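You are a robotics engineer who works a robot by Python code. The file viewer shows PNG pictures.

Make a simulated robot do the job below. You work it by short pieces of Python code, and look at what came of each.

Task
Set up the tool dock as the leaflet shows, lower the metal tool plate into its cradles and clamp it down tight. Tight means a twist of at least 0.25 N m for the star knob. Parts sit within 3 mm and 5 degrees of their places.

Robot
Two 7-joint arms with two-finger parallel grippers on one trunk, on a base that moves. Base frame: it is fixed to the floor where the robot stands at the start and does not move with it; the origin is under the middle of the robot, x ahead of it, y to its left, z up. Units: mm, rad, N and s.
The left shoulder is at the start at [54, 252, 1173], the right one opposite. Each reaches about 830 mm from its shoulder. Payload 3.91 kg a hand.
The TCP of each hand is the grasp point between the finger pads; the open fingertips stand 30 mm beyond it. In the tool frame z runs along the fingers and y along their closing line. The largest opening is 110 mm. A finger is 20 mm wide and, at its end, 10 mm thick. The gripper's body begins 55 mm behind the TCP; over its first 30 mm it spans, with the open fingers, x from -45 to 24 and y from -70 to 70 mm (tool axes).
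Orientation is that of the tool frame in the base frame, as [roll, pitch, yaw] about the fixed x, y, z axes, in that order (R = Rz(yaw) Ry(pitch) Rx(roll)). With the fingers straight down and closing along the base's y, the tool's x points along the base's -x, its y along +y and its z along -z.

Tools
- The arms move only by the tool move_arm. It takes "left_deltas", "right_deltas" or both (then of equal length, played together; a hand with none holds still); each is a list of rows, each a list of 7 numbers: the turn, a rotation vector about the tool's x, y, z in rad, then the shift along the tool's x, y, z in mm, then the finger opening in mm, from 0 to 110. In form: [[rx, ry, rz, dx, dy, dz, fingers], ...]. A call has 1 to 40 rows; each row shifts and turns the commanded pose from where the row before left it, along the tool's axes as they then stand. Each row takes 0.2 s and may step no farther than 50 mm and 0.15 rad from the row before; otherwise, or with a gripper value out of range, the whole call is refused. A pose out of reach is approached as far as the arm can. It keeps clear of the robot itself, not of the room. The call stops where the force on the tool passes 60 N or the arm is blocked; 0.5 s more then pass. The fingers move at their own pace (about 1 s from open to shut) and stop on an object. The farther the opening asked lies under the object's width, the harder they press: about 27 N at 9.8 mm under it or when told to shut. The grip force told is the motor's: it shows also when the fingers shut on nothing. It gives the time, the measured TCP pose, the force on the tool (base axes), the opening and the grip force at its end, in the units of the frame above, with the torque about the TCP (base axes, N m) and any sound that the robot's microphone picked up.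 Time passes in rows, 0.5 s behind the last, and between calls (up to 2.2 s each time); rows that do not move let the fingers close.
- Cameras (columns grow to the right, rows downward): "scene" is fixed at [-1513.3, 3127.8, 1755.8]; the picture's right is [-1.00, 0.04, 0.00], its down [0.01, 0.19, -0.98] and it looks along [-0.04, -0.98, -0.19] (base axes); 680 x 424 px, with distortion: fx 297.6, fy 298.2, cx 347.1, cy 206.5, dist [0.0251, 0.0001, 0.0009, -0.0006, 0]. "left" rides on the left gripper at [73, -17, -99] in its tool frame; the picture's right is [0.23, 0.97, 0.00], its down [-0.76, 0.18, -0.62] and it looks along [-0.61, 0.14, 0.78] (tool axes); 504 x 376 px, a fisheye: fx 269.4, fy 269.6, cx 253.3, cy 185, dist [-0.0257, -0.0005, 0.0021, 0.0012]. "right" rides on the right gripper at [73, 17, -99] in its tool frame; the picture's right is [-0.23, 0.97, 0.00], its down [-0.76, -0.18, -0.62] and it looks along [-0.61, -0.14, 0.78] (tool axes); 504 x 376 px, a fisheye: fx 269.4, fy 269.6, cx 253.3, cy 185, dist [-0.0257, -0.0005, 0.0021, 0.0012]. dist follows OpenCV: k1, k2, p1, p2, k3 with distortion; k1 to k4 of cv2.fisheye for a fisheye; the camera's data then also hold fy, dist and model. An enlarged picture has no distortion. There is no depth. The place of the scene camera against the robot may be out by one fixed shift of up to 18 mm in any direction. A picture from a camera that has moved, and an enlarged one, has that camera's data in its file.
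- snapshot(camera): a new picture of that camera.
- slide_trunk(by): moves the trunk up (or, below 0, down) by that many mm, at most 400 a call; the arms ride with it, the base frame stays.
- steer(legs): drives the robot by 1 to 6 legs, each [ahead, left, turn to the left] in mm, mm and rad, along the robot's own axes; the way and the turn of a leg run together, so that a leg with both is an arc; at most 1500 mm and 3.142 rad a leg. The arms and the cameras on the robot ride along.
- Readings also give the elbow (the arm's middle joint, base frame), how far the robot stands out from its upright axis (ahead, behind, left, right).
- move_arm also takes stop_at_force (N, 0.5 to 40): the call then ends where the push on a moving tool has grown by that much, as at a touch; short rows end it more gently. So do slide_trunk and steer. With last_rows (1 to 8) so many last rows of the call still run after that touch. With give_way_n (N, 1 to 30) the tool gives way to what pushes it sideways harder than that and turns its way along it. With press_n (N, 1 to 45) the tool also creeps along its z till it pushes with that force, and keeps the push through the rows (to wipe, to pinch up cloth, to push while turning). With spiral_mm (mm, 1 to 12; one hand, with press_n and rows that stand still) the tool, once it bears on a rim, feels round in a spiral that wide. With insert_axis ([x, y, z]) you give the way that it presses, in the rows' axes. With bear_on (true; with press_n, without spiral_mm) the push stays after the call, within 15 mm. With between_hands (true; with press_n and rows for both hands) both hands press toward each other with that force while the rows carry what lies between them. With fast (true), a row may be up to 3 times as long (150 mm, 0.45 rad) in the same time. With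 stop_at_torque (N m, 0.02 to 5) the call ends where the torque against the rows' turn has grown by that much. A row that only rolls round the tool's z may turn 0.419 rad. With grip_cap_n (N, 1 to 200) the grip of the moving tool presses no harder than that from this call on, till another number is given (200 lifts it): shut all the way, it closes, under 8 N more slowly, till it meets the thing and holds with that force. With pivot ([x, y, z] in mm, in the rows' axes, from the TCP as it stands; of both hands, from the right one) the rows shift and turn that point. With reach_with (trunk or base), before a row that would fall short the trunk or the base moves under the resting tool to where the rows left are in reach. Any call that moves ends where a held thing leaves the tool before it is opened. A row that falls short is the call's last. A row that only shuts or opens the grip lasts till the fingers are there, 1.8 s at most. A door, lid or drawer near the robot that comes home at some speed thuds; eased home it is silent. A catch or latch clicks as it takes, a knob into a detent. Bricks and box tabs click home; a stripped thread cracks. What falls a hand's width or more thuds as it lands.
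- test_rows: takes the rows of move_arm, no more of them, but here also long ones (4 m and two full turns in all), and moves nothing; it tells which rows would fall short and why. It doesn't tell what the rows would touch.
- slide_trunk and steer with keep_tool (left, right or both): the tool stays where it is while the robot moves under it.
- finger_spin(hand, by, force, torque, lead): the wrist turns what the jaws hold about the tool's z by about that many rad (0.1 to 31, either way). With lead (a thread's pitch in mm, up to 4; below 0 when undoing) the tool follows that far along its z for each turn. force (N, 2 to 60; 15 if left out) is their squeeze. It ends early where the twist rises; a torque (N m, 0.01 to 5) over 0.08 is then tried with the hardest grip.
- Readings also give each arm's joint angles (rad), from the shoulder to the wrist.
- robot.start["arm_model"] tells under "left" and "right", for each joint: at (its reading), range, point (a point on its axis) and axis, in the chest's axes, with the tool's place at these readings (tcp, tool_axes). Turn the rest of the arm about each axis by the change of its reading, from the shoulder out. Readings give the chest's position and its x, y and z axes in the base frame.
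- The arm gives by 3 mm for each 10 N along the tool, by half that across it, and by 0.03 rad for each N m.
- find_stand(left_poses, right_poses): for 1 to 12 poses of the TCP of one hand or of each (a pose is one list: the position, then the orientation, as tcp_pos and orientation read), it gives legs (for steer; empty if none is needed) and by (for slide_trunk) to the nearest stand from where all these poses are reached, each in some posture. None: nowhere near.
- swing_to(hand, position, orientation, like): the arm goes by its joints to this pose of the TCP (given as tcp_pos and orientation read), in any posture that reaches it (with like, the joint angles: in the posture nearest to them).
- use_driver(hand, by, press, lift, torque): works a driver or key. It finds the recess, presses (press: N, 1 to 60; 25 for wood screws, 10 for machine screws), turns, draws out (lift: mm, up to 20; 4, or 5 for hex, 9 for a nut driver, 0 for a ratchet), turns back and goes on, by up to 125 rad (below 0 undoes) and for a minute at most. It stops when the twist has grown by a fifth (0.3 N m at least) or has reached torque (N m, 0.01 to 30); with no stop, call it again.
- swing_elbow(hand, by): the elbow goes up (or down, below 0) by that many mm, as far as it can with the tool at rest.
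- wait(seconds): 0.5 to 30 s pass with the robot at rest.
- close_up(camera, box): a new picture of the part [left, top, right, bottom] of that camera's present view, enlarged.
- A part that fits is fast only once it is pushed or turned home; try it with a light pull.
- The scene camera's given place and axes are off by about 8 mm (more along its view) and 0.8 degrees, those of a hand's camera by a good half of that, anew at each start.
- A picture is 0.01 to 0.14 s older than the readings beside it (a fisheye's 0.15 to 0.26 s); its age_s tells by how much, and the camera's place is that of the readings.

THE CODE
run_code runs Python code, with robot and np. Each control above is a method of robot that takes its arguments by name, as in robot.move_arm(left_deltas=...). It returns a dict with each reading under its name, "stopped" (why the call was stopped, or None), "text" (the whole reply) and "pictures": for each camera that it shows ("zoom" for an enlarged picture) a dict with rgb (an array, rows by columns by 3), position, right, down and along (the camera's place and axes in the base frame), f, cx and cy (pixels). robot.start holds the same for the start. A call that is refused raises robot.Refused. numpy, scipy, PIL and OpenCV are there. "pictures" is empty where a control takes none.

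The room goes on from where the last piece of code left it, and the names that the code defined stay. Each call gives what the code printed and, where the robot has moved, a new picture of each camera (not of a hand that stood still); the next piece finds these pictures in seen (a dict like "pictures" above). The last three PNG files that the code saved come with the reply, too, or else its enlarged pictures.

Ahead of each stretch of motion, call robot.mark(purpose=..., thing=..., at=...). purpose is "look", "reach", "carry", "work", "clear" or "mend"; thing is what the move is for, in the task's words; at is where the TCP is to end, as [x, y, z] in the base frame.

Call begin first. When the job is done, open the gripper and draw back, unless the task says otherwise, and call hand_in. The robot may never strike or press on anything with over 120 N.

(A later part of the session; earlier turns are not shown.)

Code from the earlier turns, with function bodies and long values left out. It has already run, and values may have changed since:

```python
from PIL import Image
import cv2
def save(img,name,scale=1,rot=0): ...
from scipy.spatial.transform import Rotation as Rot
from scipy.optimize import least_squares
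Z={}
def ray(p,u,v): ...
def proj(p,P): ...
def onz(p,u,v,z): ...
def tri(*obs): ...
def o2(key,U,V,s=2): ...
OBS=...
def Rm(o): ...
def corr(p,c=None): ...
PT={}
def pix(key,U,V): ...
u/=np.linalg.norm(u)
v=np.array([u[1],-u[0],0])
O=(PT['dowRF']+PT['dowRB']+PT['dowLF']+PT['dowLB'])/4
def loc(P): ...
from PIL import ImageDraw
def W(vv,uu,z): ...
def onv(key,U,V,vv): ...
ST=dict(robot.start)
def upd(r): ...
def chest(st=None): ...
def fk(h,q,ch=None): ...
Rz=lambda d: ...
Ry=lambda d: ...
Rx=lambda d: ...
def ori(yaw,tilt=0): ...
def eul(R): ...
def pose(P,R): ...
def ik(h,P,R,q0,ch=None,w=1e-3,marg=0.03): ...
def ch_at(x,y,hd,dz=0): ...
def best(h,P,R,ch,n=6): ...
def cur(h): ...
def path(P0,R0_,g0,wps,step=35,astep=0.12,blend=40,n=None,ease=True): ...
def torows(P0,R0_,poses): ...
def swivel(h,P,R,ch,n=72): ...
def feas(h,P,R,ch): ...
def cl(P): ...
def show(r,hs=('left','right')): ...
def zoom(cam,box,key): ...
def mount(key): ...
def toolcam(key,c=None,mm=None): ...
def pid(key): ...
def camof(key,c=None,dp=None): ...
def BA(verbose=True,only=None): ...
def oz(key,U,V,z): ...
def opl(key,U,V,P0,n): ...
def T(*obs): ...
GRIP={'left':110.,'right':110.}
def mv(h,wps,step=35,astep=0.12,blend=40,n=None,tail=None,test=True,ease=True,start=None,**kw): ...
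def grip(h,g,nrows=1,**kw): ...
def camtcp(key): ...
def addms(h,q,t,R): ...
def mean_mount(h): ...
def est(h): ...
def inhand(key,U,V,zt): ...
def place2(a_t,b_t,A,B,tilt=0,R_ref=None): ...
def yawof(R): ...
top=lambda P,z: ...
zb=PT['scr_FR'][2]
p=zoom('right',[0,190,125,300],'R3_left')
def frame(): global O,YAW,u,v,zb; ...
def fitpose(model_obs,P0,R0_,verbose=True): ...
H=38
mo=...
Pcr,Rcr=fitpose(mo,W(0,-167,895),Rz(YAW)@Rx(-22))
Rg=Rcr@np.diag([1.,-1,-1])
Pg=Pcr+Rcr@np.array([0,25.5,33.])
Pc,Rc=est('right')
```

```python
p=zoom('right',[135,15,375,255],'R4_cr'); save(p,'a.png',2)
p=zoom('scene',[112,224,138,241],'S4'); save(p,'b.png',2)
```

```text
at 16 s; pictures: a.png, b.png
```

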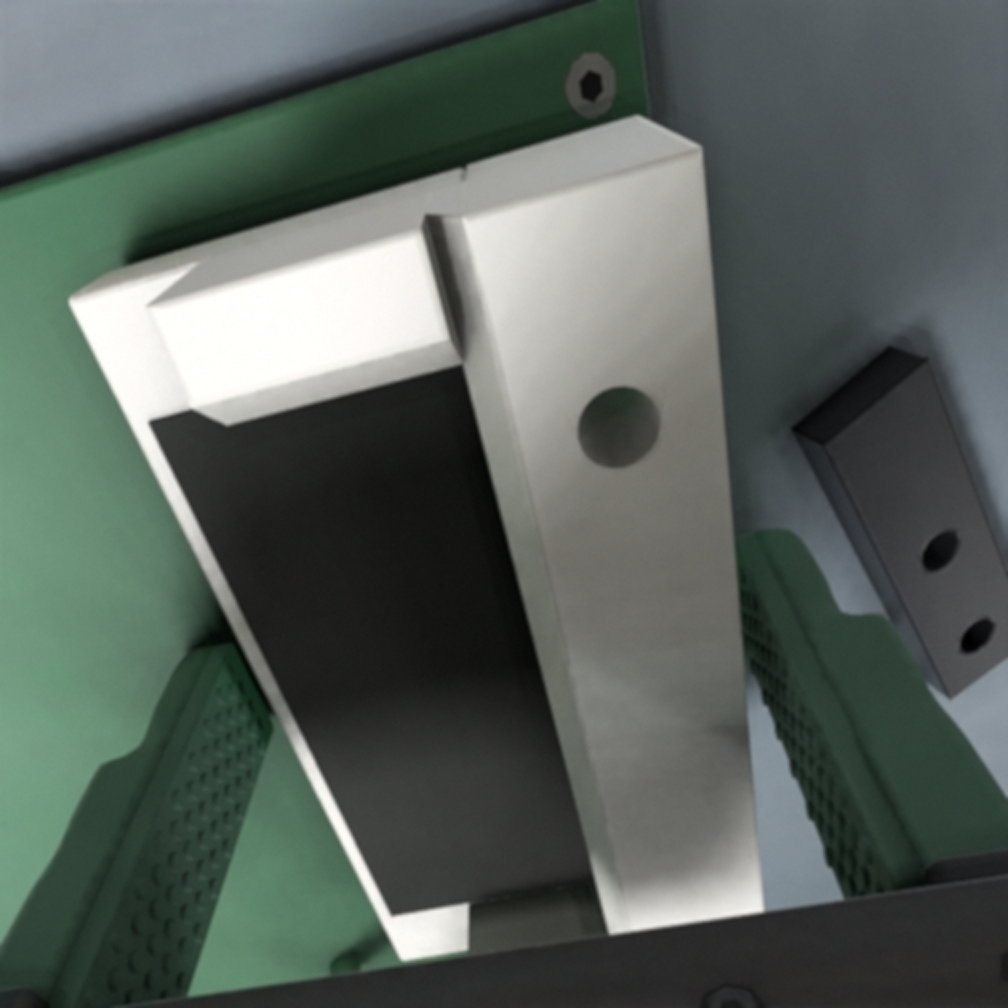

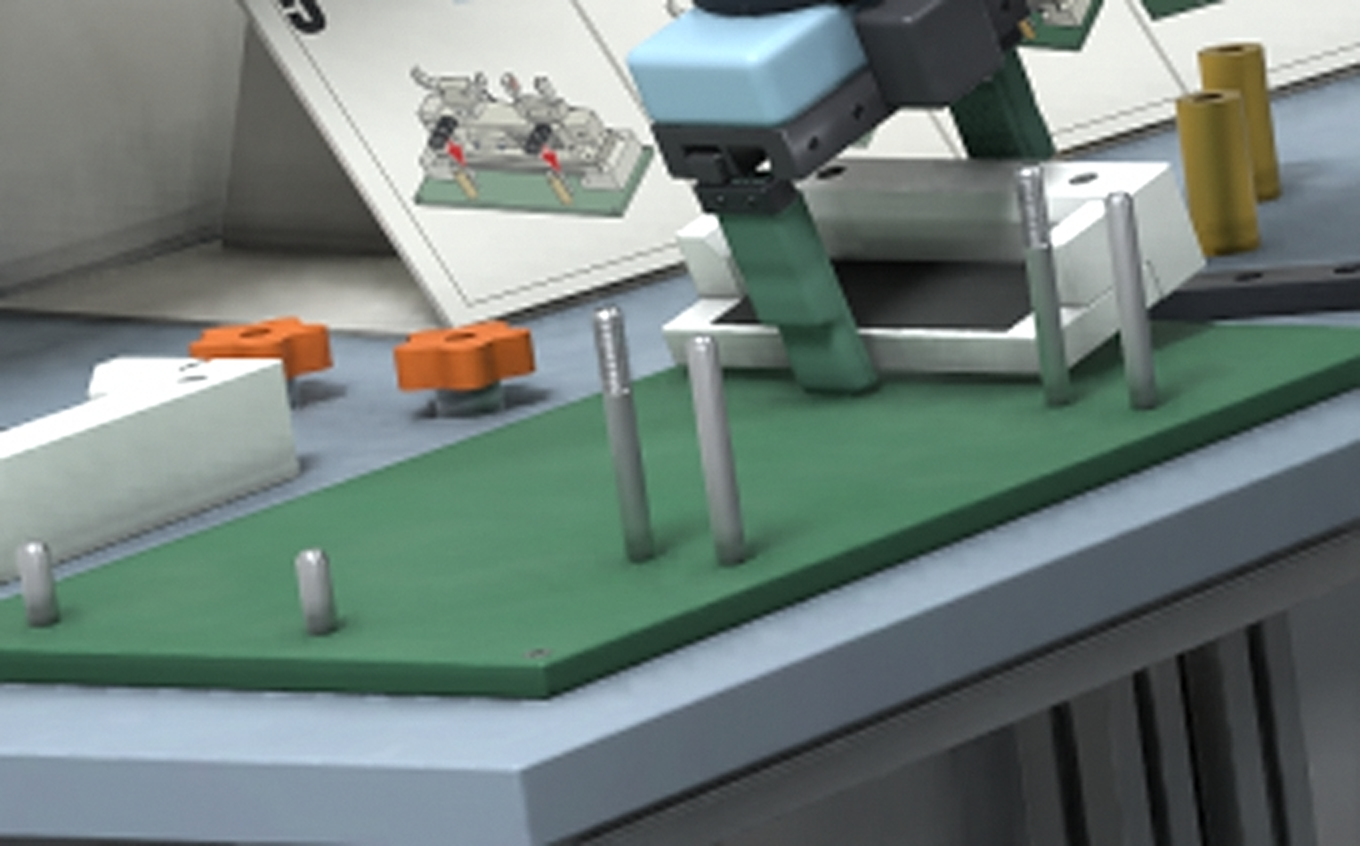

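```python
mo4=[('R4_cr',(619,427),(45,0,H)),('R4_cr',(702,150),(67.5,-11,H)),('R4_cr',(638,115),(67.5,-11,0)),('R4_cr',(70,300),(67.5,62,14)),('R4_cr',(151,421),(51.5,58.3,14)),('R4_cr',(392,914),(-51.5,58.3,14))]
P4,R4=fitpose(mo4,Pcr,Rcr); print(P4,Rot.from_matrix(R4).as_euler('xyz',degrees=True)); print(oz('R4_cr',591,86,zb),PT['scr_BR'])
Pc,Rc=est('right'); print('cradle mid in hand',Rc.T@(P4+R4@np.array([0,25.5,0])-Pc))
r=robot.move_arm(right_deltas=[[0,0,0,0,1.0,0,78],[0,0,0,0,0,0,0]]); GRIP['right']=0; show(r,('right',))
Pc,Rc=est('right')
piv=W(0,-167.2,zb+23.5)
Rl=ori(YAW-180); D=Rl@Rc.T
wps=[]
for s in (0.33,0.67,1.0):
    Ds=Rot.from_rotvec(Rot.from_matrix(D).as_rotvec()*s).as_matrix(); wps.append((piv+Ds@(Pc-piv),Ds@Rc))
print(wps[-1][0],loc(wps[-1][0]))
r=mv('right',wps,step=6,astep=0.05,blend=0,stop_at_force=15)
Pc,Rc=est('right');print(Pc,loc(Pc))
```

```text
res [0.3 0.1 0.5 0.9 0.2 0.1]
[560.5 -45.6 891.2] [-15.2  -0.1  -6.7]
[629.1 -68.  869. ] [630.  -68.5 869. ]
cradle mid in hand [-0.4  0.4 33. ]
t=17.3 stopped=None
 right tcp [563.7, -13.1, 915.1] rpy0 [16.1, -0.1, 173.2] F [-0.3, 0.0, 1.0] T [0.0, -0.01, -0.02] gap 73.1 grip 26.9
   q [1.801, -0.059, -1.511, 0.942, -1.873, 1.778, 1.11] elbow [379.5, -204.8, 1118.4]
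 right joints allow a turn about the tool's z of: [1.92, -4.014]
 robot x, y, heading: [1.5, -1.6, 0.001]
 chest position: [35.2, -0.3, 1180.8]
 chest axes: [[0.9194, 0.0, -0.3932], [0.0, 1.0, 0.0], [0.3932, 0.0, 0.9194]]
[562.8 -20.7 924. ] [  -1.1 -141.3   55. ]
t=19.4 stopped=None
 right tcp [562.7, -19.9, 921.8] rpy0 [-0.0, 0.1, 173.7] F [0.2, 1.3, -3.3] T [0.1, 0.06, -0.08] gap 73.1 grip 26.9
   q [1.752, 0.141, -1.393, 1.206, -1.829, 1.627, 1.15] elbow [379.6, -269.1, 1105.4]
 right joints allow a turn about the tool's z of: [1.92, -4.189]
 robot x, y, heading: [1.5, -1.6, 0.001]
 chest position: [35.5, -0.2, 1180.8]
 chest axes: [[0.9193, 0.0, -0.3935], [-0.0001, 1.0, -0.0001], [0.3935, 0.0001, 0.9193]]
[562.3 -20.3 922.6] [  -1.6 -141.    53.6]
at 19 s; pictures: scene, right
```

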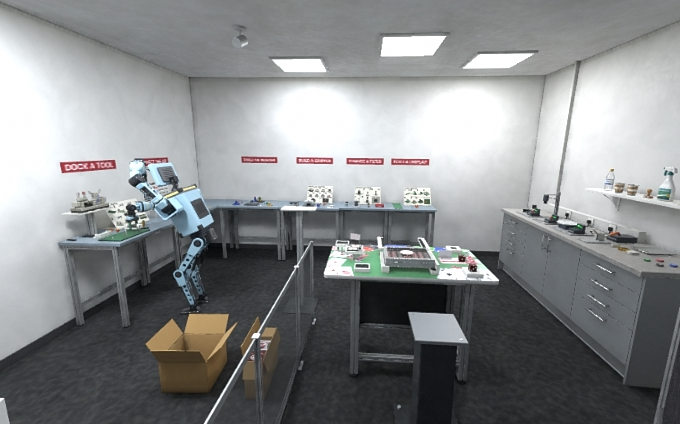

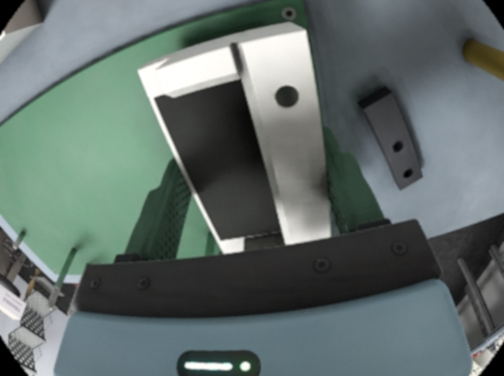

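```python
robot.mark(purpose='carry',thing='right cradle',at=[float(Pc[0]),float(Pc[1]),zb+33])
r=mv('right',[(top(Pc,zb+31),Rc)],step=5,stop_at_force=10)
Pc,Rc=est('right');print(Pc,loc(Pc))
p=zoom('scene',[112,224,138,241],'S5'); save(p,'b.png',2)
p=zoom('right',[135,5,375,255],'R5_cr'); save(p,'a.png',2)
```

```text
t=21.1 stopped=None
 right tcp [563.0, -19.4, 901.8] rpy0 [0.4, 0.0, 173.4] F [-0.7, -0.9, 3.5] T [0.07, 0.13, -0.01] gap 73.1 grip 27.1
   q [1.726, 0.129, -1.412, 1.175, -1.85, 1.597, 1.136] elbow [378.5, -266.6, 1094.0]
 right joints allow a turn about the tool's z of: [1.92, -4.014]
 robot x, y, heading: [1.5, -1.6, 0.001]
 chest position: [34.8, -0.2, 1180.9]
 chest axes: [[0.9197, 0.0, -0.3927], [0.0, 1.0, -0.0001], [0.3927, 0.0001, 0.9197]]
[564.  -19.9 902.8] [  -0.  -140.4   33.8]
at 21 s; pictures: scene, right, b.png, a.png
```

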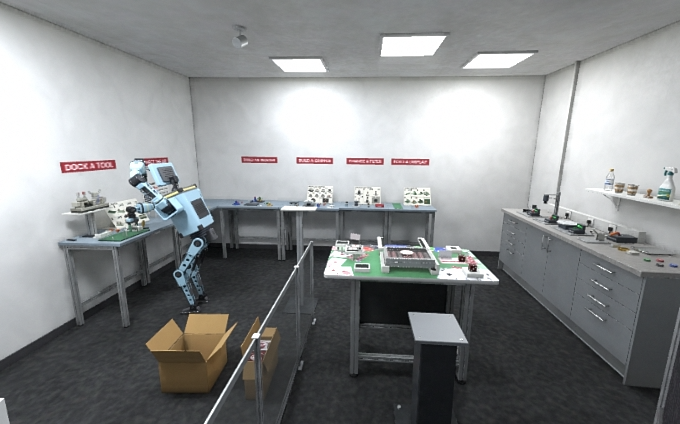

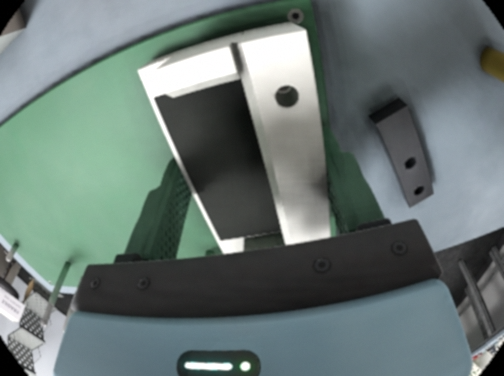

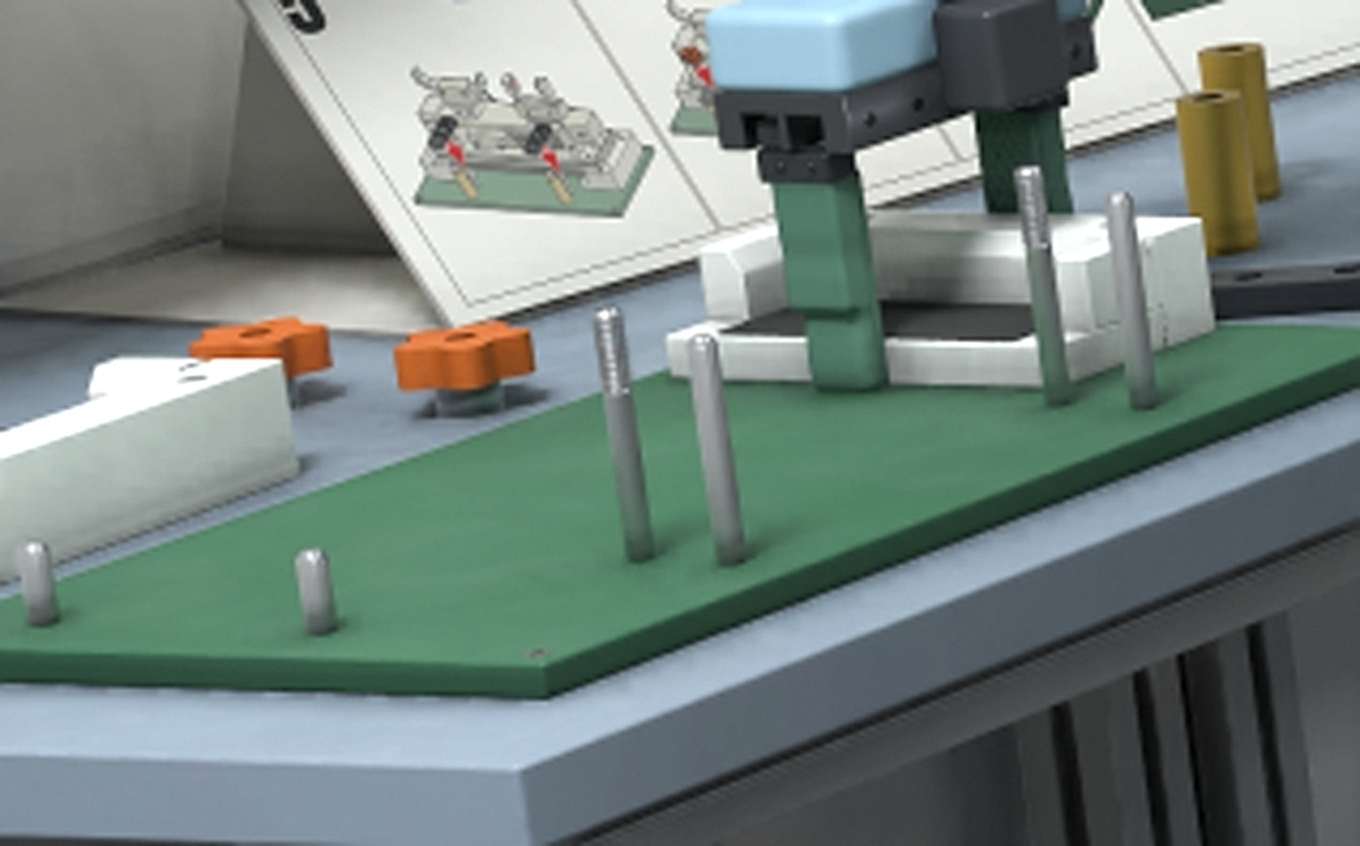

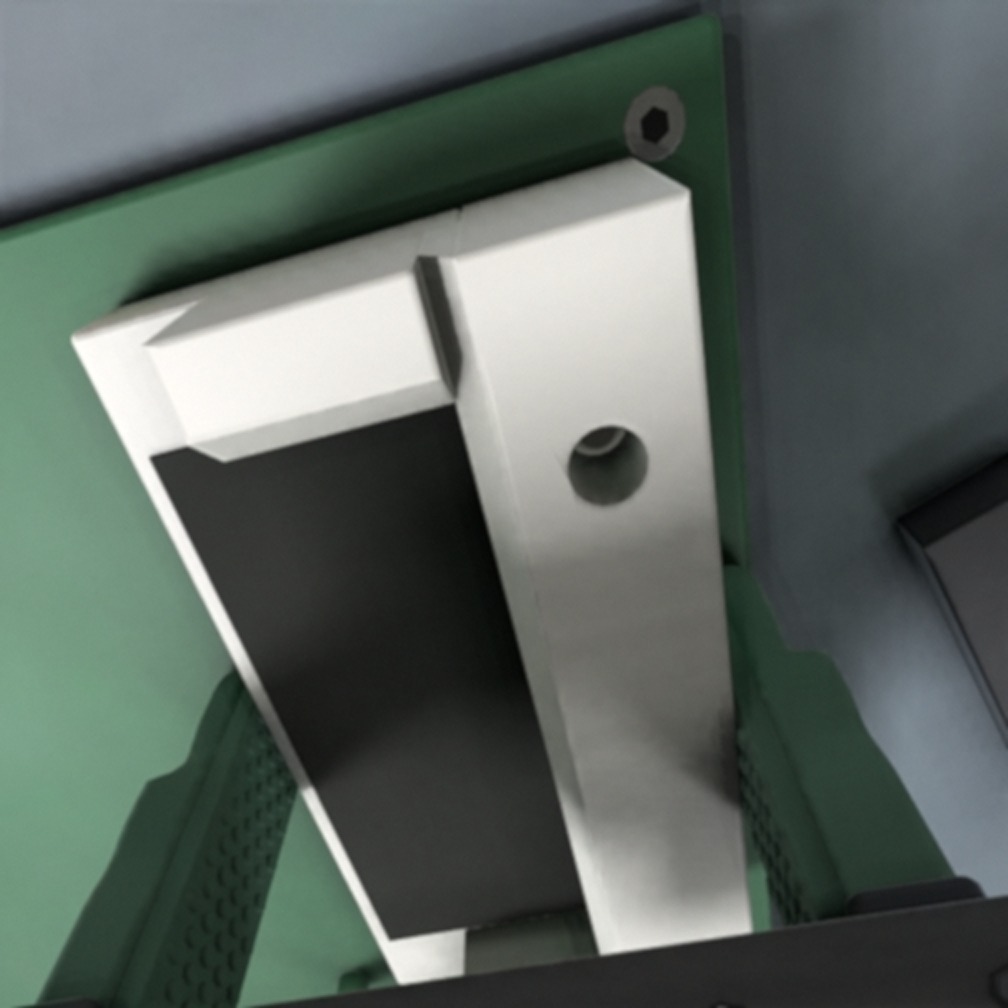

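```python
p=zoom('scene',[108,196,150,240],'S5h'); save(p,'a.png',2)
p=zoom('left',[95,50,225,180],'L5h'); save(p,'b.png',2)
Pc,Rc=est('right')
def draw(key,pts,name,s=2,lines=None):
    im=Image.fromarray(cv2.resize(np.asarray(Z[key]['rgb']).astype(np.uint8),None,fx=s,fy=s,interpolation=cv2.INTER_CUBIC));d=ImageDraw.Draw(im);C=camof(key)
    f=lambda X: tuple((proj(C,X)+0.5)*s-0.5)
    for X in pts: x,y=f(X); d.line([(x-5,y),(x+5,y)],fill='red');d.line([(x,y-5),(x,y+5)],fill='red')
    for L in lines or []: d.line([f(X) for X in L],fill='red')
    im.save(name)
def boxlines(P,R,lo,hi):
    c=lambda i,j,k: P+R@np.array([(lo,hi)[i][0],(lo,hi)[j][1],(lo,hi)[k][2]],float)
    L=[[c(0,0,k),c(1,0,k),c(1,1,k),c(0,1,k),c(0,0,k)] for k in(0,1)]
    return L+[[c(i,j,0),c(i,j,1)] for i in(0,1) for j in(0,1)]
L=boxlines(Pc,Rc,[-24,-55,-85],[24,55,-55])+boxlines(Pc,Rc,[-10,36.5,-45],[10,46.5,30])
th=np.linspace(0,2*np.pi,40)
L+=[[Pc+Rc@np.array([45*np.cos(t),45*np.sin(t),zz]) for t in th] for zz in(-110,-190)]
draw('S5h',[Pc-190*Rc[:,2]],'c.png',lines=L)
```

```text
at 21 s; pictures: a.png, b.png, c.png
```

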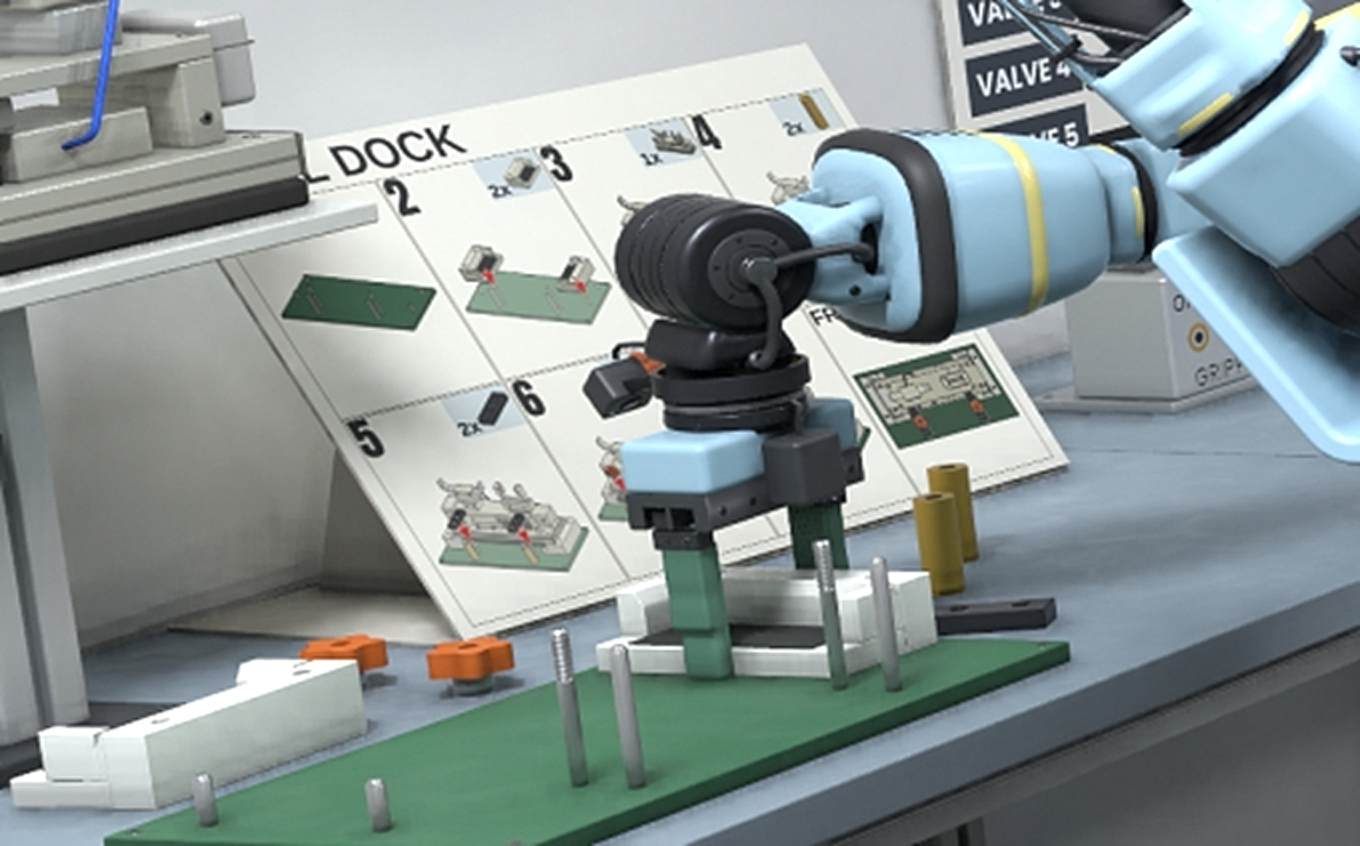

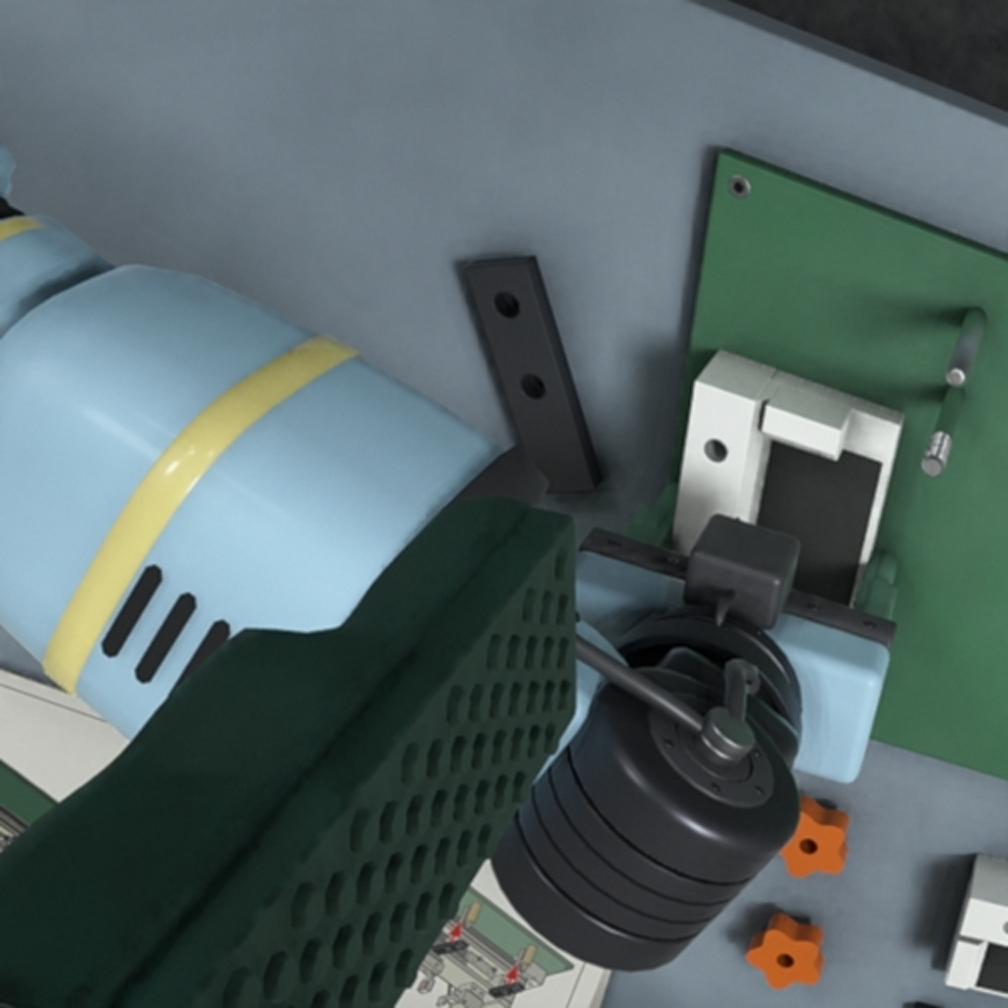

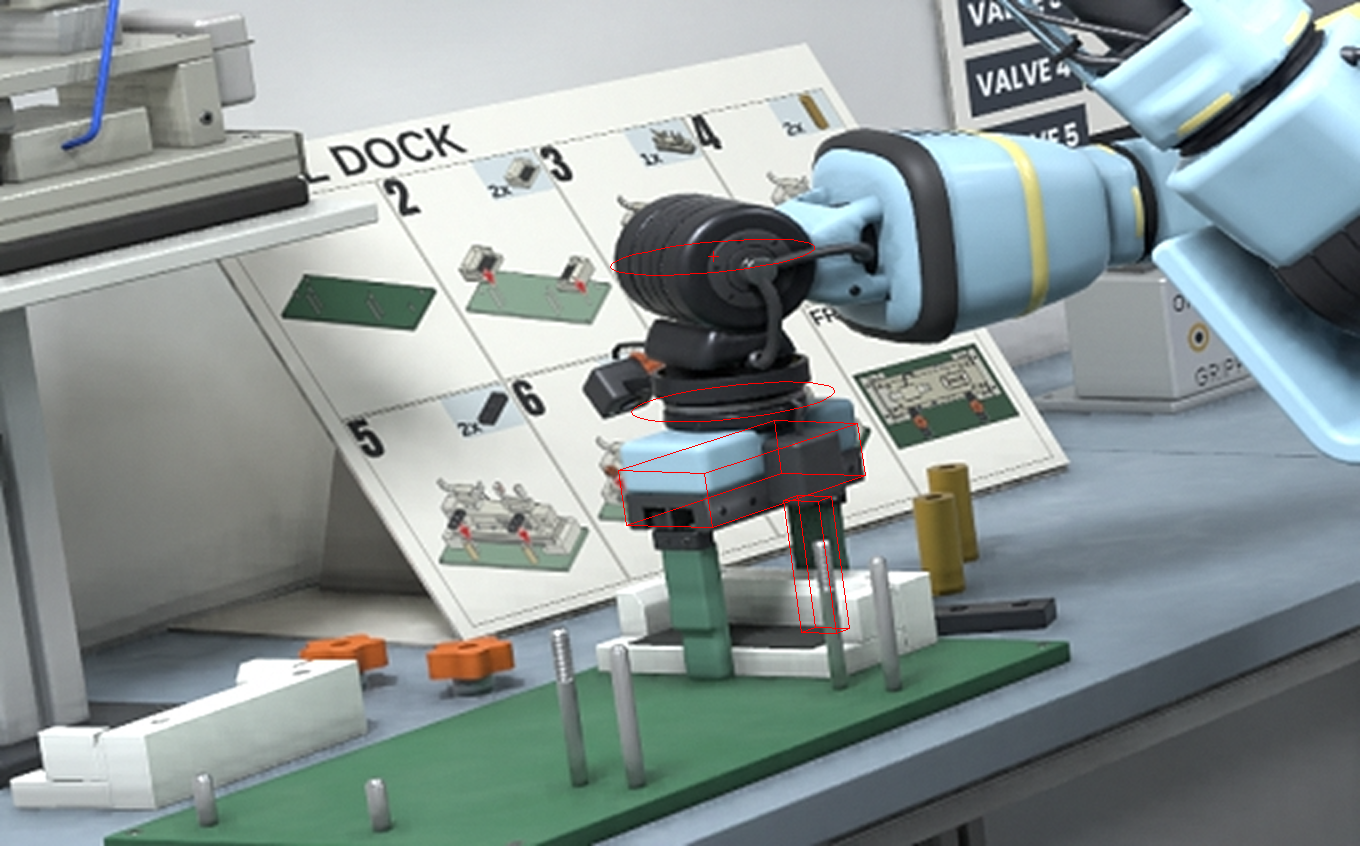

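```python
OBS['scr_BR']['R5_cr']=(655,124)
def endpose(c,ang,s,tipu,tipz,th):
    """c: tool bottom centre; ang: yaw of the tool's long axis turn (deg, 0 = along u); s=+1 at the +axis end, camera inward"""
    Rw=Rz(YAW+ang); R=Rw@ori(90*s,-th)
    tip=np.array(c)+Rw@np.array([0,s*tipu,tipz]); return tip-30*R[:,2],R
cS=W(268,17,1116); cM=W(-45,0,zb); cD=W(0,0,zb+14)
RED=(137,70,15);ANG=(137,64,20)
P_,R_=endpose(cS,0,1,*RED); print(P_,R_[:,0]*100,R_[:,2]*100)
sets={'shelf':([endpose(cS,0,1,*RED)],[endpose(cS,0,-1,*ANG)]),
'mid':([endpose(cM,-90,1,*RED),endpose(cM,90,1,*ANG),endpose(cD,0,1,*ANG),endpose(cM+[0,0,100],-90,1,*RED),endpose(cM+[0,0,130],90,1,*ANG)],[endpose(cM,-90,-1,*ANG),endpose(cM,90,-1,*RED),endpose(cD,0,-1,*RED),endpose(cM+[0,0,130],-90,-1,*ANG),endpose(cM+[0,0,100],90,-1,*RED)])}
for n,(a_,b_) in sets.items():
    print(n,[x[0].round().tolist() for x in a_],[x[0].round().tolist() for x in b_])
    print(robot.find_stand(left_poses=[pose(*x) for x in a_],right_poses=[pose(*x) for x in b_])['text'])
for st in[(255,95,-6.6),(270,95,-6.6),(255,120,-6.6)]:
    ch=ch_at(*st);print(st,[feas('left',*x,ch) for x in sets['shelf'][0]],[feas('right',*x,ch) for x in sets['shelf'][1]],feas('left',[732,148,891],ori(85.5),ch),feas('left',[597,260,902],ori(-6.6),ch))
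for st in[(100,170,-6.6),(115,168,-6.6),(130,166,-6.6),(150,164,-6.6)]:
    ch=ch_at(*st);print(st,[feas('left',*x,ch) for x in sets['mid'][0]],[feas('right',*x,ch) for x in sets['mid'][1]])
```

```text
[ 865.2  249.2 1215. ] [-11.2 -95.9  25.9] [ -3.  -25.7 -96.6]
shelf [[865.0, 249.0, 1215.0]] [[831.0, -41.0, 1208.0]]
legs: [[300.0, 75.0, 0.0]]
by: 0.0
mid [[679.0, 108.0, 968.0], [389.0, 142.0, 961.0], [597.0, 266.0, 975.0], [679.0, 108.0, 1068.0], [389.0, 142.0, 1091.0]] [[389.0, 142.0, 961.0], [679.0, 108.0, 968.0], [564.0, -24.0, 982.0], [389.0, 142.0, 1091.0], [679.0, 108.0, 1068.0]]
legs: None
by: None
(255, 95, -6.6) ['579:75-180'] ['586:55-180'] 446:50-180 282:59-180
(270, 95, -6.6) ['566:75-180'] ['573:55-180'] 433:50-180 268:59-180
(255, 120, -6.6) ['582:70-180'] ['585:55-180'] 457:45-180 290:59-180
(100, 170, -6.6) ['627:35-165', '300:75-160', '430:40-180', '632:80-165', '314:90-180'] ['311:75-155', '632:25-155', '432:45-180', '324:90-180', '637:75-150']
(115, 168, -6.6) ['613:50-170', '292:75-155', '415:40-180', '618:80-170', '306:90-180'] ['304:75-150', '619:45-160', '418:45-180', '317:90-180', '623:80-165']
(130, 166, -6.6) ['599:55-170', '284:80-155', '399:40-180', '604:80-175', '298:90-180'] ['296:80-150', '605:55-165', '403:50-180', '310:90-180', '610:80-170']
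(150, 164, -6.6) ['581:59-170', '275:80-150', '379:45-180', '586:80-175', '289:90-180'] ['287:80-145', '587:59-165', '383:50-180', '301:90-180', '592:80-170']
at 21 s; pictures: scene
```

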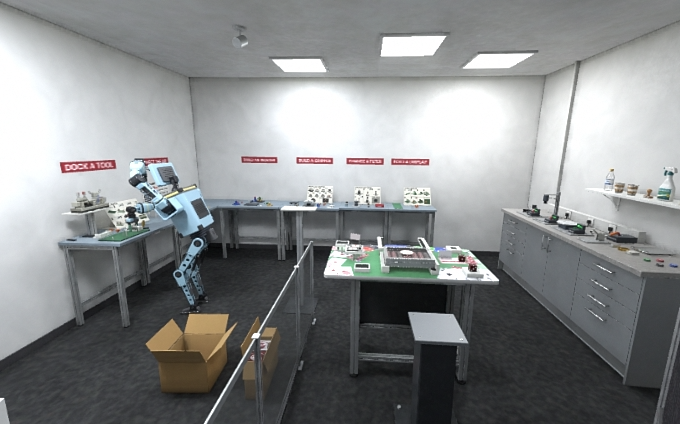

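```python
def fs(a_,b_):
    kw={}
    if a_: kw['left_poses']=[pose(*x) for x in a_]
    if b_: kw['right_poses']=[pose(*x) for x in b_]
    return robot.find_stand(**kw)['text'].replace('\n',' ')
print('st1',fs([endpose(cM+[0,0,z],-90,1,*RED) for z in(0,110)],[endpose(cM+[0,0,z],-90,-1,*ANG) for z in(0,110)]))
print('st2',fs([endpose(cM+[0,0,z],90,1,*ANG) for z in(0,110)]+[endpose(cD,0,1,*ANG)],[endpose(cM+[0,0,z],90,-1,*RED) for z in(0,110)]+[endpose(cD,0,-1,*RED)]))
print('low only',fs([endpose(cM,-90,1,*RED),endpose(cM,90,1,*ANG)],[endpose(cM,-90,-1,*ANG),endpose(cM,90,-1,*RED)]))
# how close may the near hand come at the present stand?
for x in(260,290,320,350,390):
    Pn,Rn=endpose(cM,-90,-1,*ANG); Rn=Rz(-YAW)@Rn
    print(x,fs(None,[([x,0,961],Rn),([x,0,1071],Rn)]))
for x in(500,540,580):
    Pn,Rn=endpose(cM,-90,1,*RED); Rn=Rz(-YAW)@Rn
    print(x,fs([([x,0,968],Rn),([x,0,1078],Rn)],None))
```

```text
st1 legs: [[75.0, 300.0, 0.0], [0.0, 0.0, -1.047]] by: 0.0
st2 legs: [[75.0, 75.0, 0.0], [0.0, 0.0, 0.262]] by: -100.0
low only legs: None by: None
260 legs: [[-75.0, 0.0, 0.0]] by: 0.0
290 legs: [[-75.0, 0.0, 0.0]] by: 0.0
320 legs: [] by: 0.0
350 legs: [] by: 0.0
390 legs: [] by: 0.0
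500 legs: [[75.0, 0.0, 0.0]] by: 0.0
540 legs: [[75.0, -75.0, 0.0]] by: 0.0
580 legs: [[150.0, 0.0, 0.0]] by: 0.0
at 21 s; pictures: scene
```

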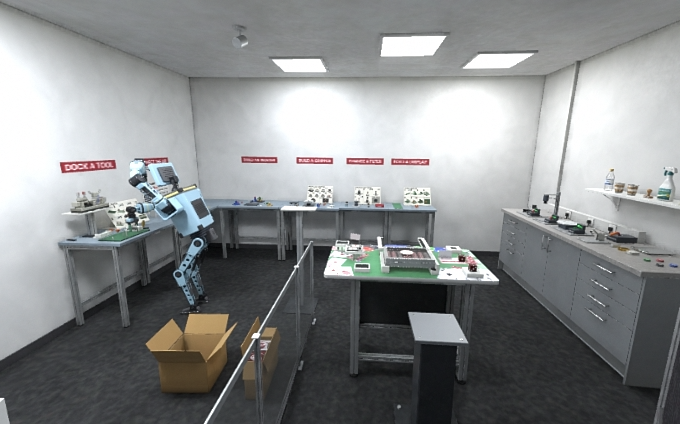

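```python
def tst(h,wps,g=80,step=45,astep=0.14,start=None):
    P,R=start or cur(h)
    poses=path(P,R,g,[(w[0],w[1],g) for w in wps],step,astep,0,ease=False)
    if len(poses)>40: poses=[(np.array(w[0],float),w[1],g) for w in wps]
    rows=torows(P,R,poses)
    t=robot.test_rows(**{h+'_deltas':rows})['text']
    import re
    m=re.search(r'row (\d+)',t)
    return len(rows),t[:260],(poses[int(m.group(1))-1][0].round() if m else None)
Pc,Rc=cur('right')
for x in(270,285,300,315):
    for th in(15,20):
        Rn=ori(-180,-th)
        print('near',x,th,tst('right',[(top(Pc,1080),Rc),([x,0,1071],Rn),([x,0,961],Rn)]))
for x in(540,565,590):
    for th in(5,15):
        Rn=ori(0,-th)
        print('far',x,th,tst('right',[(top(Pc,1080),ori(-150)),([x,0,1078],Rn),([x,0,968],Rn)]))
```

```text
near 270 15 (13, "right hand would fall short: row 11 (row 11: the arm would meet the robot's body; short by 7.0 mm and 0.0 rad; another posture of the arm reaches the last pose; with reach_with the robot looks for a place from which the rows are in reach)", array([ 270.,    0., 1051.]))
near 270 20 (13, "right hand would fall short: row 11 (row 11: the arm would meet the robot's body; short by 26.0 mm and 0.017 rad; another posture of the arm reaches the last pose; with reach_with the robot looks for a place from which the rows are in reach)", array([ 270.,    0., 1051.]))
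near 285 15 (13, 'every row is in reach', None)
near 285 20 (13, "right hand would fall short: row 11 (row 11: the arm would meet the robot's body; short by 4.0 mm and 0.0 rad; another posture of the arm reaches the last pose; with reach_with the robot looks for a place from which the rows are in reach)", array([ 285.,    0., 1048.]))
near 300 15 (13, 'every row is in reach', None)
near 300 20 (13, 'every row is in reach', None)
near 315 15 (12, 'every row is in reach', None)
near 315 20 (12, 'every row is in reach', None)
far 540 5 (26, 'every row is in reach', None)
far 540 15 (26, 'every row is in reach', None)
far 565 5 (26, 'every row is in reach', None)
far 565 15 (26, 'every row is in reach', None)
far 590 5 (26, 'every row is in reach', None)
far 590 15 (26, 'every row is in reach', None)
at 21 s; pictures: scene
```

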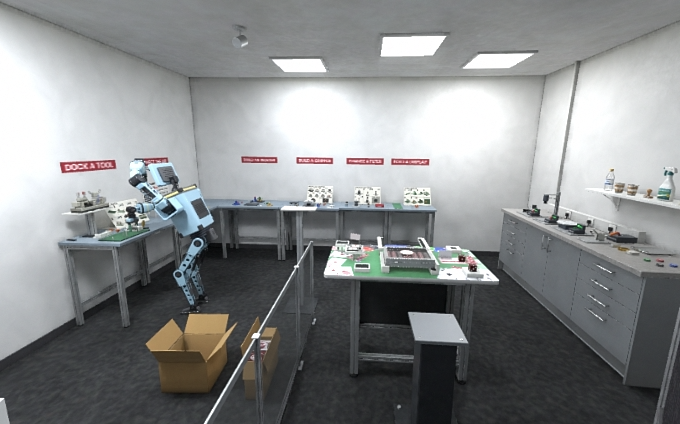

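```python
Pc,Rc=est('right')
park=np.array([400,-250,1250.])
robot.mark(purpose='clear',thing='right cradle',at=park.tolist())
r=robot.move_arm(right_deltas=[[0,0,0,0,0,0,88]]); GRIP['right']=88; upd(r)
r=mv('right',[(Pc+[0,0,70],Rc,88),(park,ori(-90,-17),80)],step=40,blend=40)
def leg_to(x,y,hd):
    x0,y0,h0=ST['robot x, y, heading']; th=np.radians(hd)-h0
    d=Rz(-np.degrees(h0+th/2))[:2,:2]@np.array([x-x0,y-y0]); k=1 if abs(th)<1e-6 else (th/2)/np.sin(th/2)
    return [float(d[0]*k),float(d[1]*k),float(th)]
S2=W(-320,5,0); print(S2,leg_to(S2[0],S2[1],YAW))
if r is not None and not r['stopped']:
    robot.mark(purpose='reach',thing='left cradle',at=W(148,45,891).tolist())
    r=show(robot.steer(legs=[leg_to(S2[0],S2[1],YAW)]))
```

```text
t=25.9 stopped=None
 right tcp [398.9, -248.1, 1248.1] rpy0 [-0.3, 16.9, -89.9] F [-0.1, 0.3, -0.3] T [-0.01, 0.01, 0.0] gap 80.0 grip 0.0
   q [2.297, 0.955, -1.147, 1.843, -0.99, 1.897, -0.443] elbow [252.0, -508.0, 1249.9]
 right joints allow a turn about the tool's z of: [3.665, -2.618]
 robot x, y, heading: [1.5, -1.6, 0.001]
 chest position: [35.5, -0.3, 1180.2]
 chest axes: [[0.9189, 0.0, -0.3945], [0.0, 1.0, 0.0], [0.3945, 0.0, 0.9189]]
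[263.  161.6   0. ] [251.87031075714435, 178.0867333063173, -0.11707143003773114]
t=32.4 stopped=stopped in leg 1: the robot was blocked (the scanner: something stands in the base's way); the commanded pose is now the measured one
 left tcp [613.1, 211.2, 1397.1] rpy0 [-0.1, -0.1, -6.6] F [0.5, 0.5, 0.4] T [0.02, 0.0, -0.02] gap 110.0 grip 0.0
   q [2.932, 0.36, -1.581, 1.372, -0.696, 2.012, -1.927] elbow [528.4, 466.8, 1436.0]
 right tcp [621.4, -136.3, 1247.9] rpy0 [-0.3, 17.0, -96.5] F [0.2, -0.2, 1.0] T [0.01, -0.02, 0.01] gap 80.0 grip 0.0
   q [2.295, 0.955, -1.145, 1.845, -0.991, 1.894, -0.443] elbow [447.5, -380.4, 1250.8]
 robot x, y, heading: [255.2, 157.5, -0.115]
 chest position: [287.8, 150.7, 1179.7]
 chest axes: [[0.913, -0.1049, -0.3944], [0.1141, 0.9935, 0.0], [0.3918, -0.045, 0.919]]
 stops so far: 1
 stopped in leg 1: the robot was blocked (the scanner: something stands in the base's way); the commanded pose is now the measured one
at 32 s; pictures: scene, right, left
```

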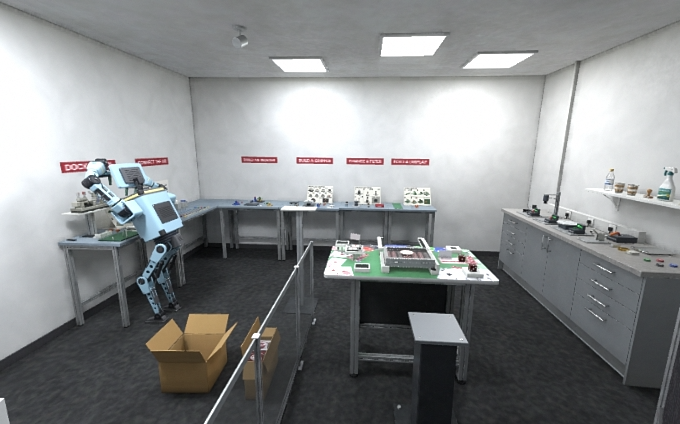

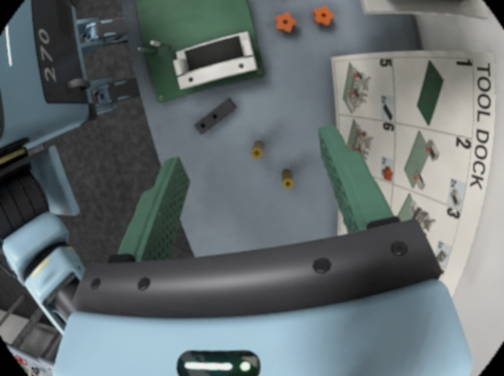

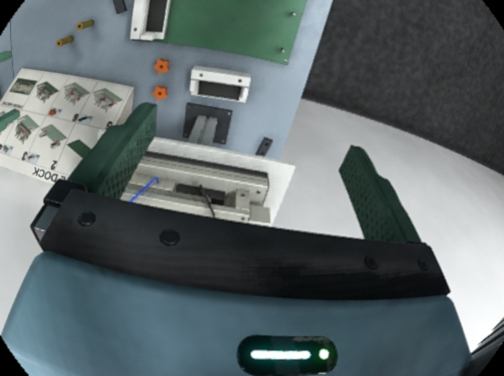

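```python
est('left');est('right')
p=zoom('left',[125,115,305,235],'L6_tool'); save(p,'a.png',2)
p=zoom('left',[140,5,305,160],'L6_cr'); save(p,'b.png',2)
p=zoom('right',[395,50,480,250],'R6_leaf'); save(p,'c.png',2,1)
```

```text
at 32 s; pictures: a.png, b.png, c.png
```

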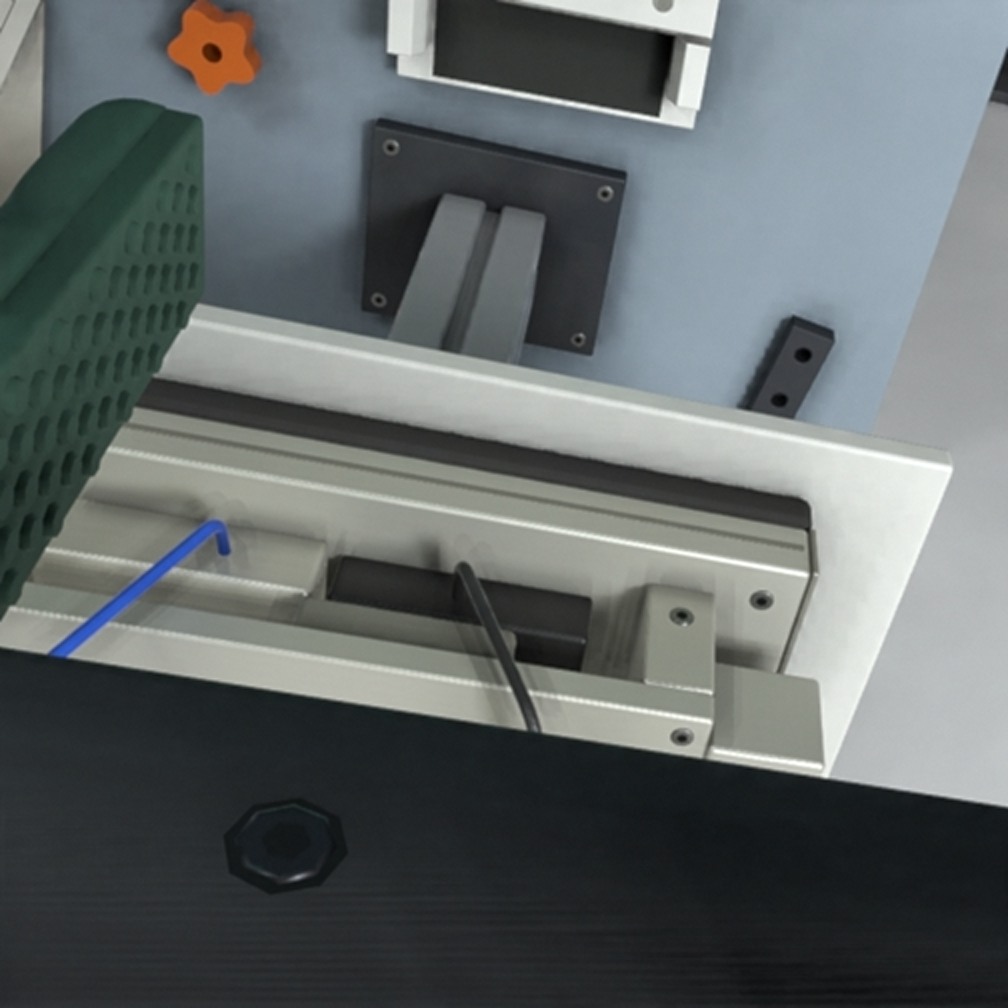

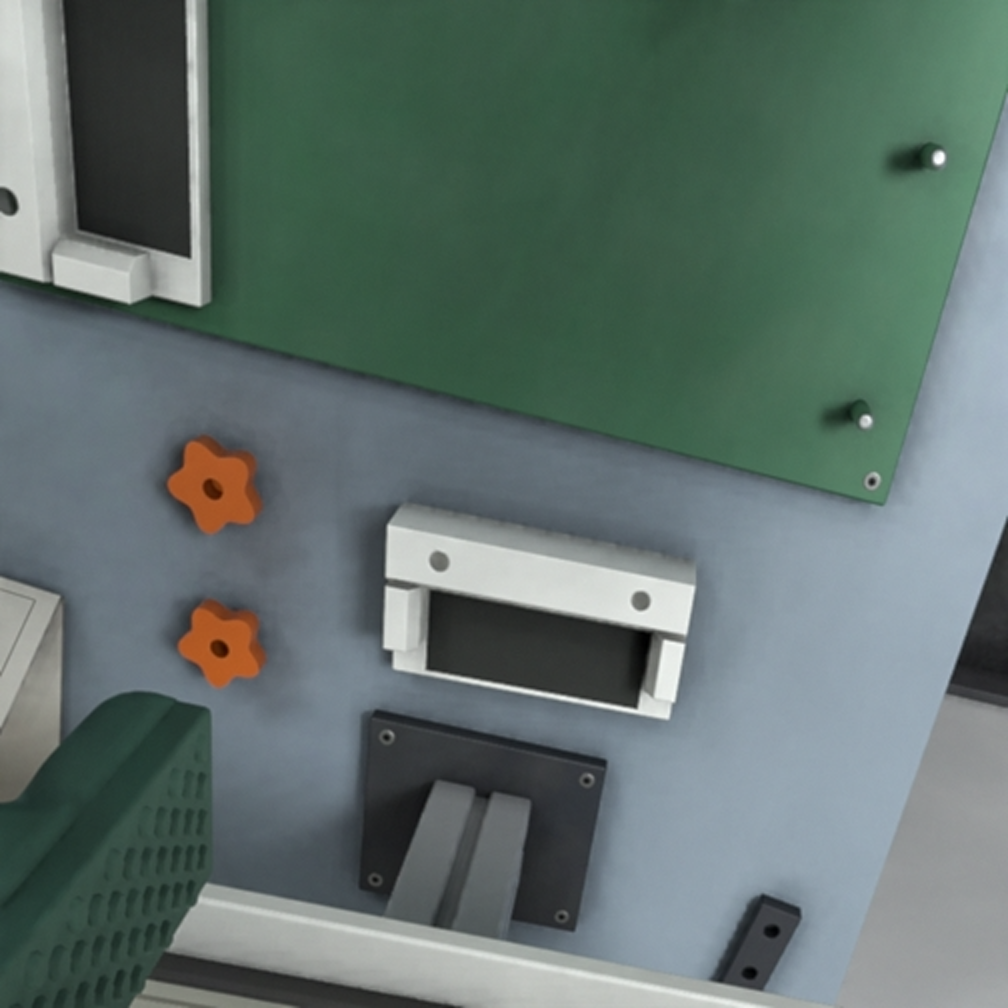

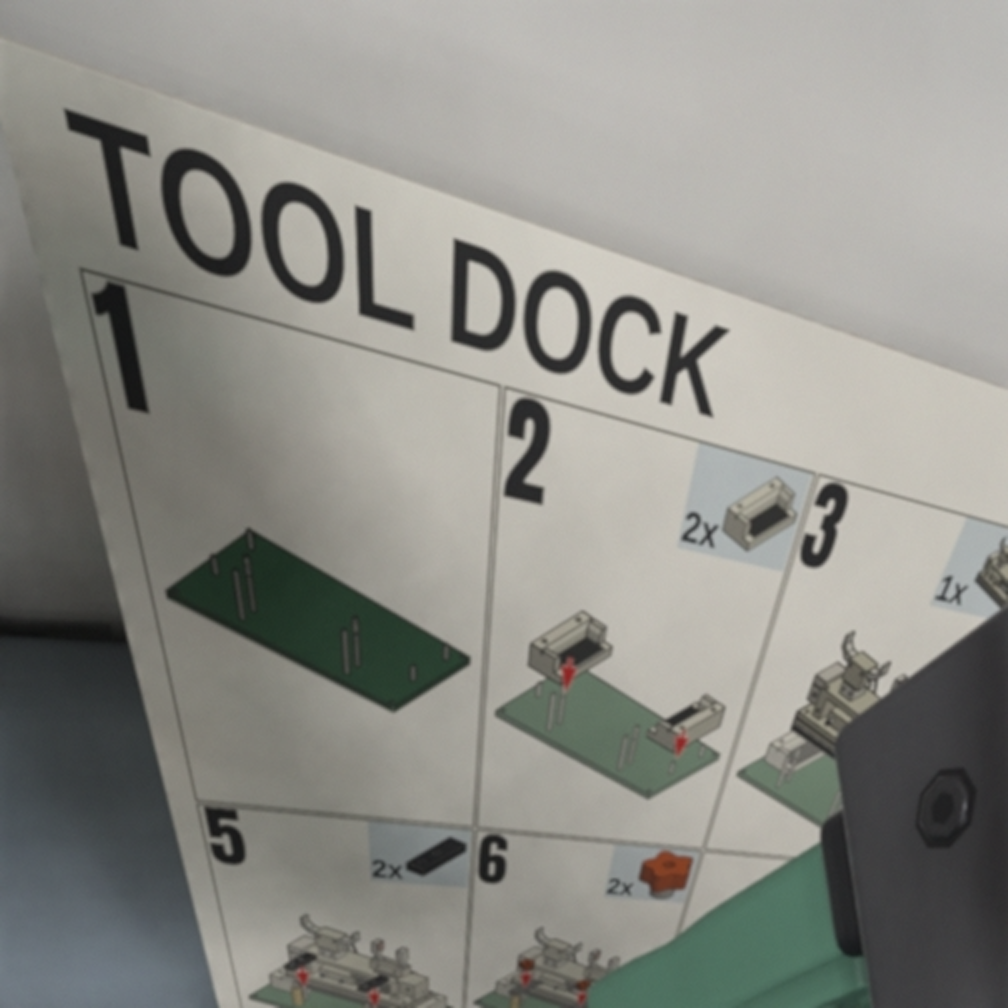

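```python
new={'dowLF':('L6_cr',(938,157)),'dowLB':('L6_cr',(865,422)),'scr_BL':('L6_cr',(872,481)),'knobA':('L6_cr',(212.5,489)),'knobB':('L6_cr',(219.5,649)),
'crL_h2':('L6_cr',(439,560.5)),'crL_h1':('L6_cr',(640.5,600.5)),'st_FL':('L6_cr',(587,779)),'st_BL':('L6_cr',(562,917)),'barL_h1':('L6_tool',(802.5,355)),'barL_h2':('L6_tool',(780,400)),
'shelf_FL':('L6_tool',(951,467)),'tp_scrFL':('L6_tool',(762,600)),'tp_postL':('L6_tool',(681,616)),'tp_upFL':('L6_tool',(682,737)),'tp_blkFL':('L6_tool',(824,768)),'tp_blkFLb':('L6_tool',(818,680))}
for k,(a_,uv) in new.items(): print(k,oz(a_,*uv,PT[k][2])-PT[k])
p=zoom('right',[140,5,345,200],'R6_a'); save(p,'a.png',2)
```

```text
dowLF [-0.2  0.3  0. ]
dowLB [0.3 0.2 0. ]
scr_BL [0.2 0.4 0. ]
knobA [ 1.  -0.4  0. ]
knobB [ 1.5 -0.3  0. ]
crL_h2 [0.5 0.1 0. ]
crL_h1 [0.4 0.3 0. ]
st_FL [-0.3  0.2  0. ]
st_BL [0.6 0.1 0. ]
barL_h1 [ 0.3 -0.   0. ]
barL_h2 [-0.2  0.8  0. ]
shelf_FL [-0.2  0.9  0. ]
tp_scrFL [-0.   1.4  0. ]
tp_postL [0.8 0.8 0. ]
tp_upFL [0.3 1.3 0. ]
tp_blkFL [1.1 2.1 0. ]
tp_blkFLb [-0.2  2.   0. ]
at 32 s; pictures: a.png
```

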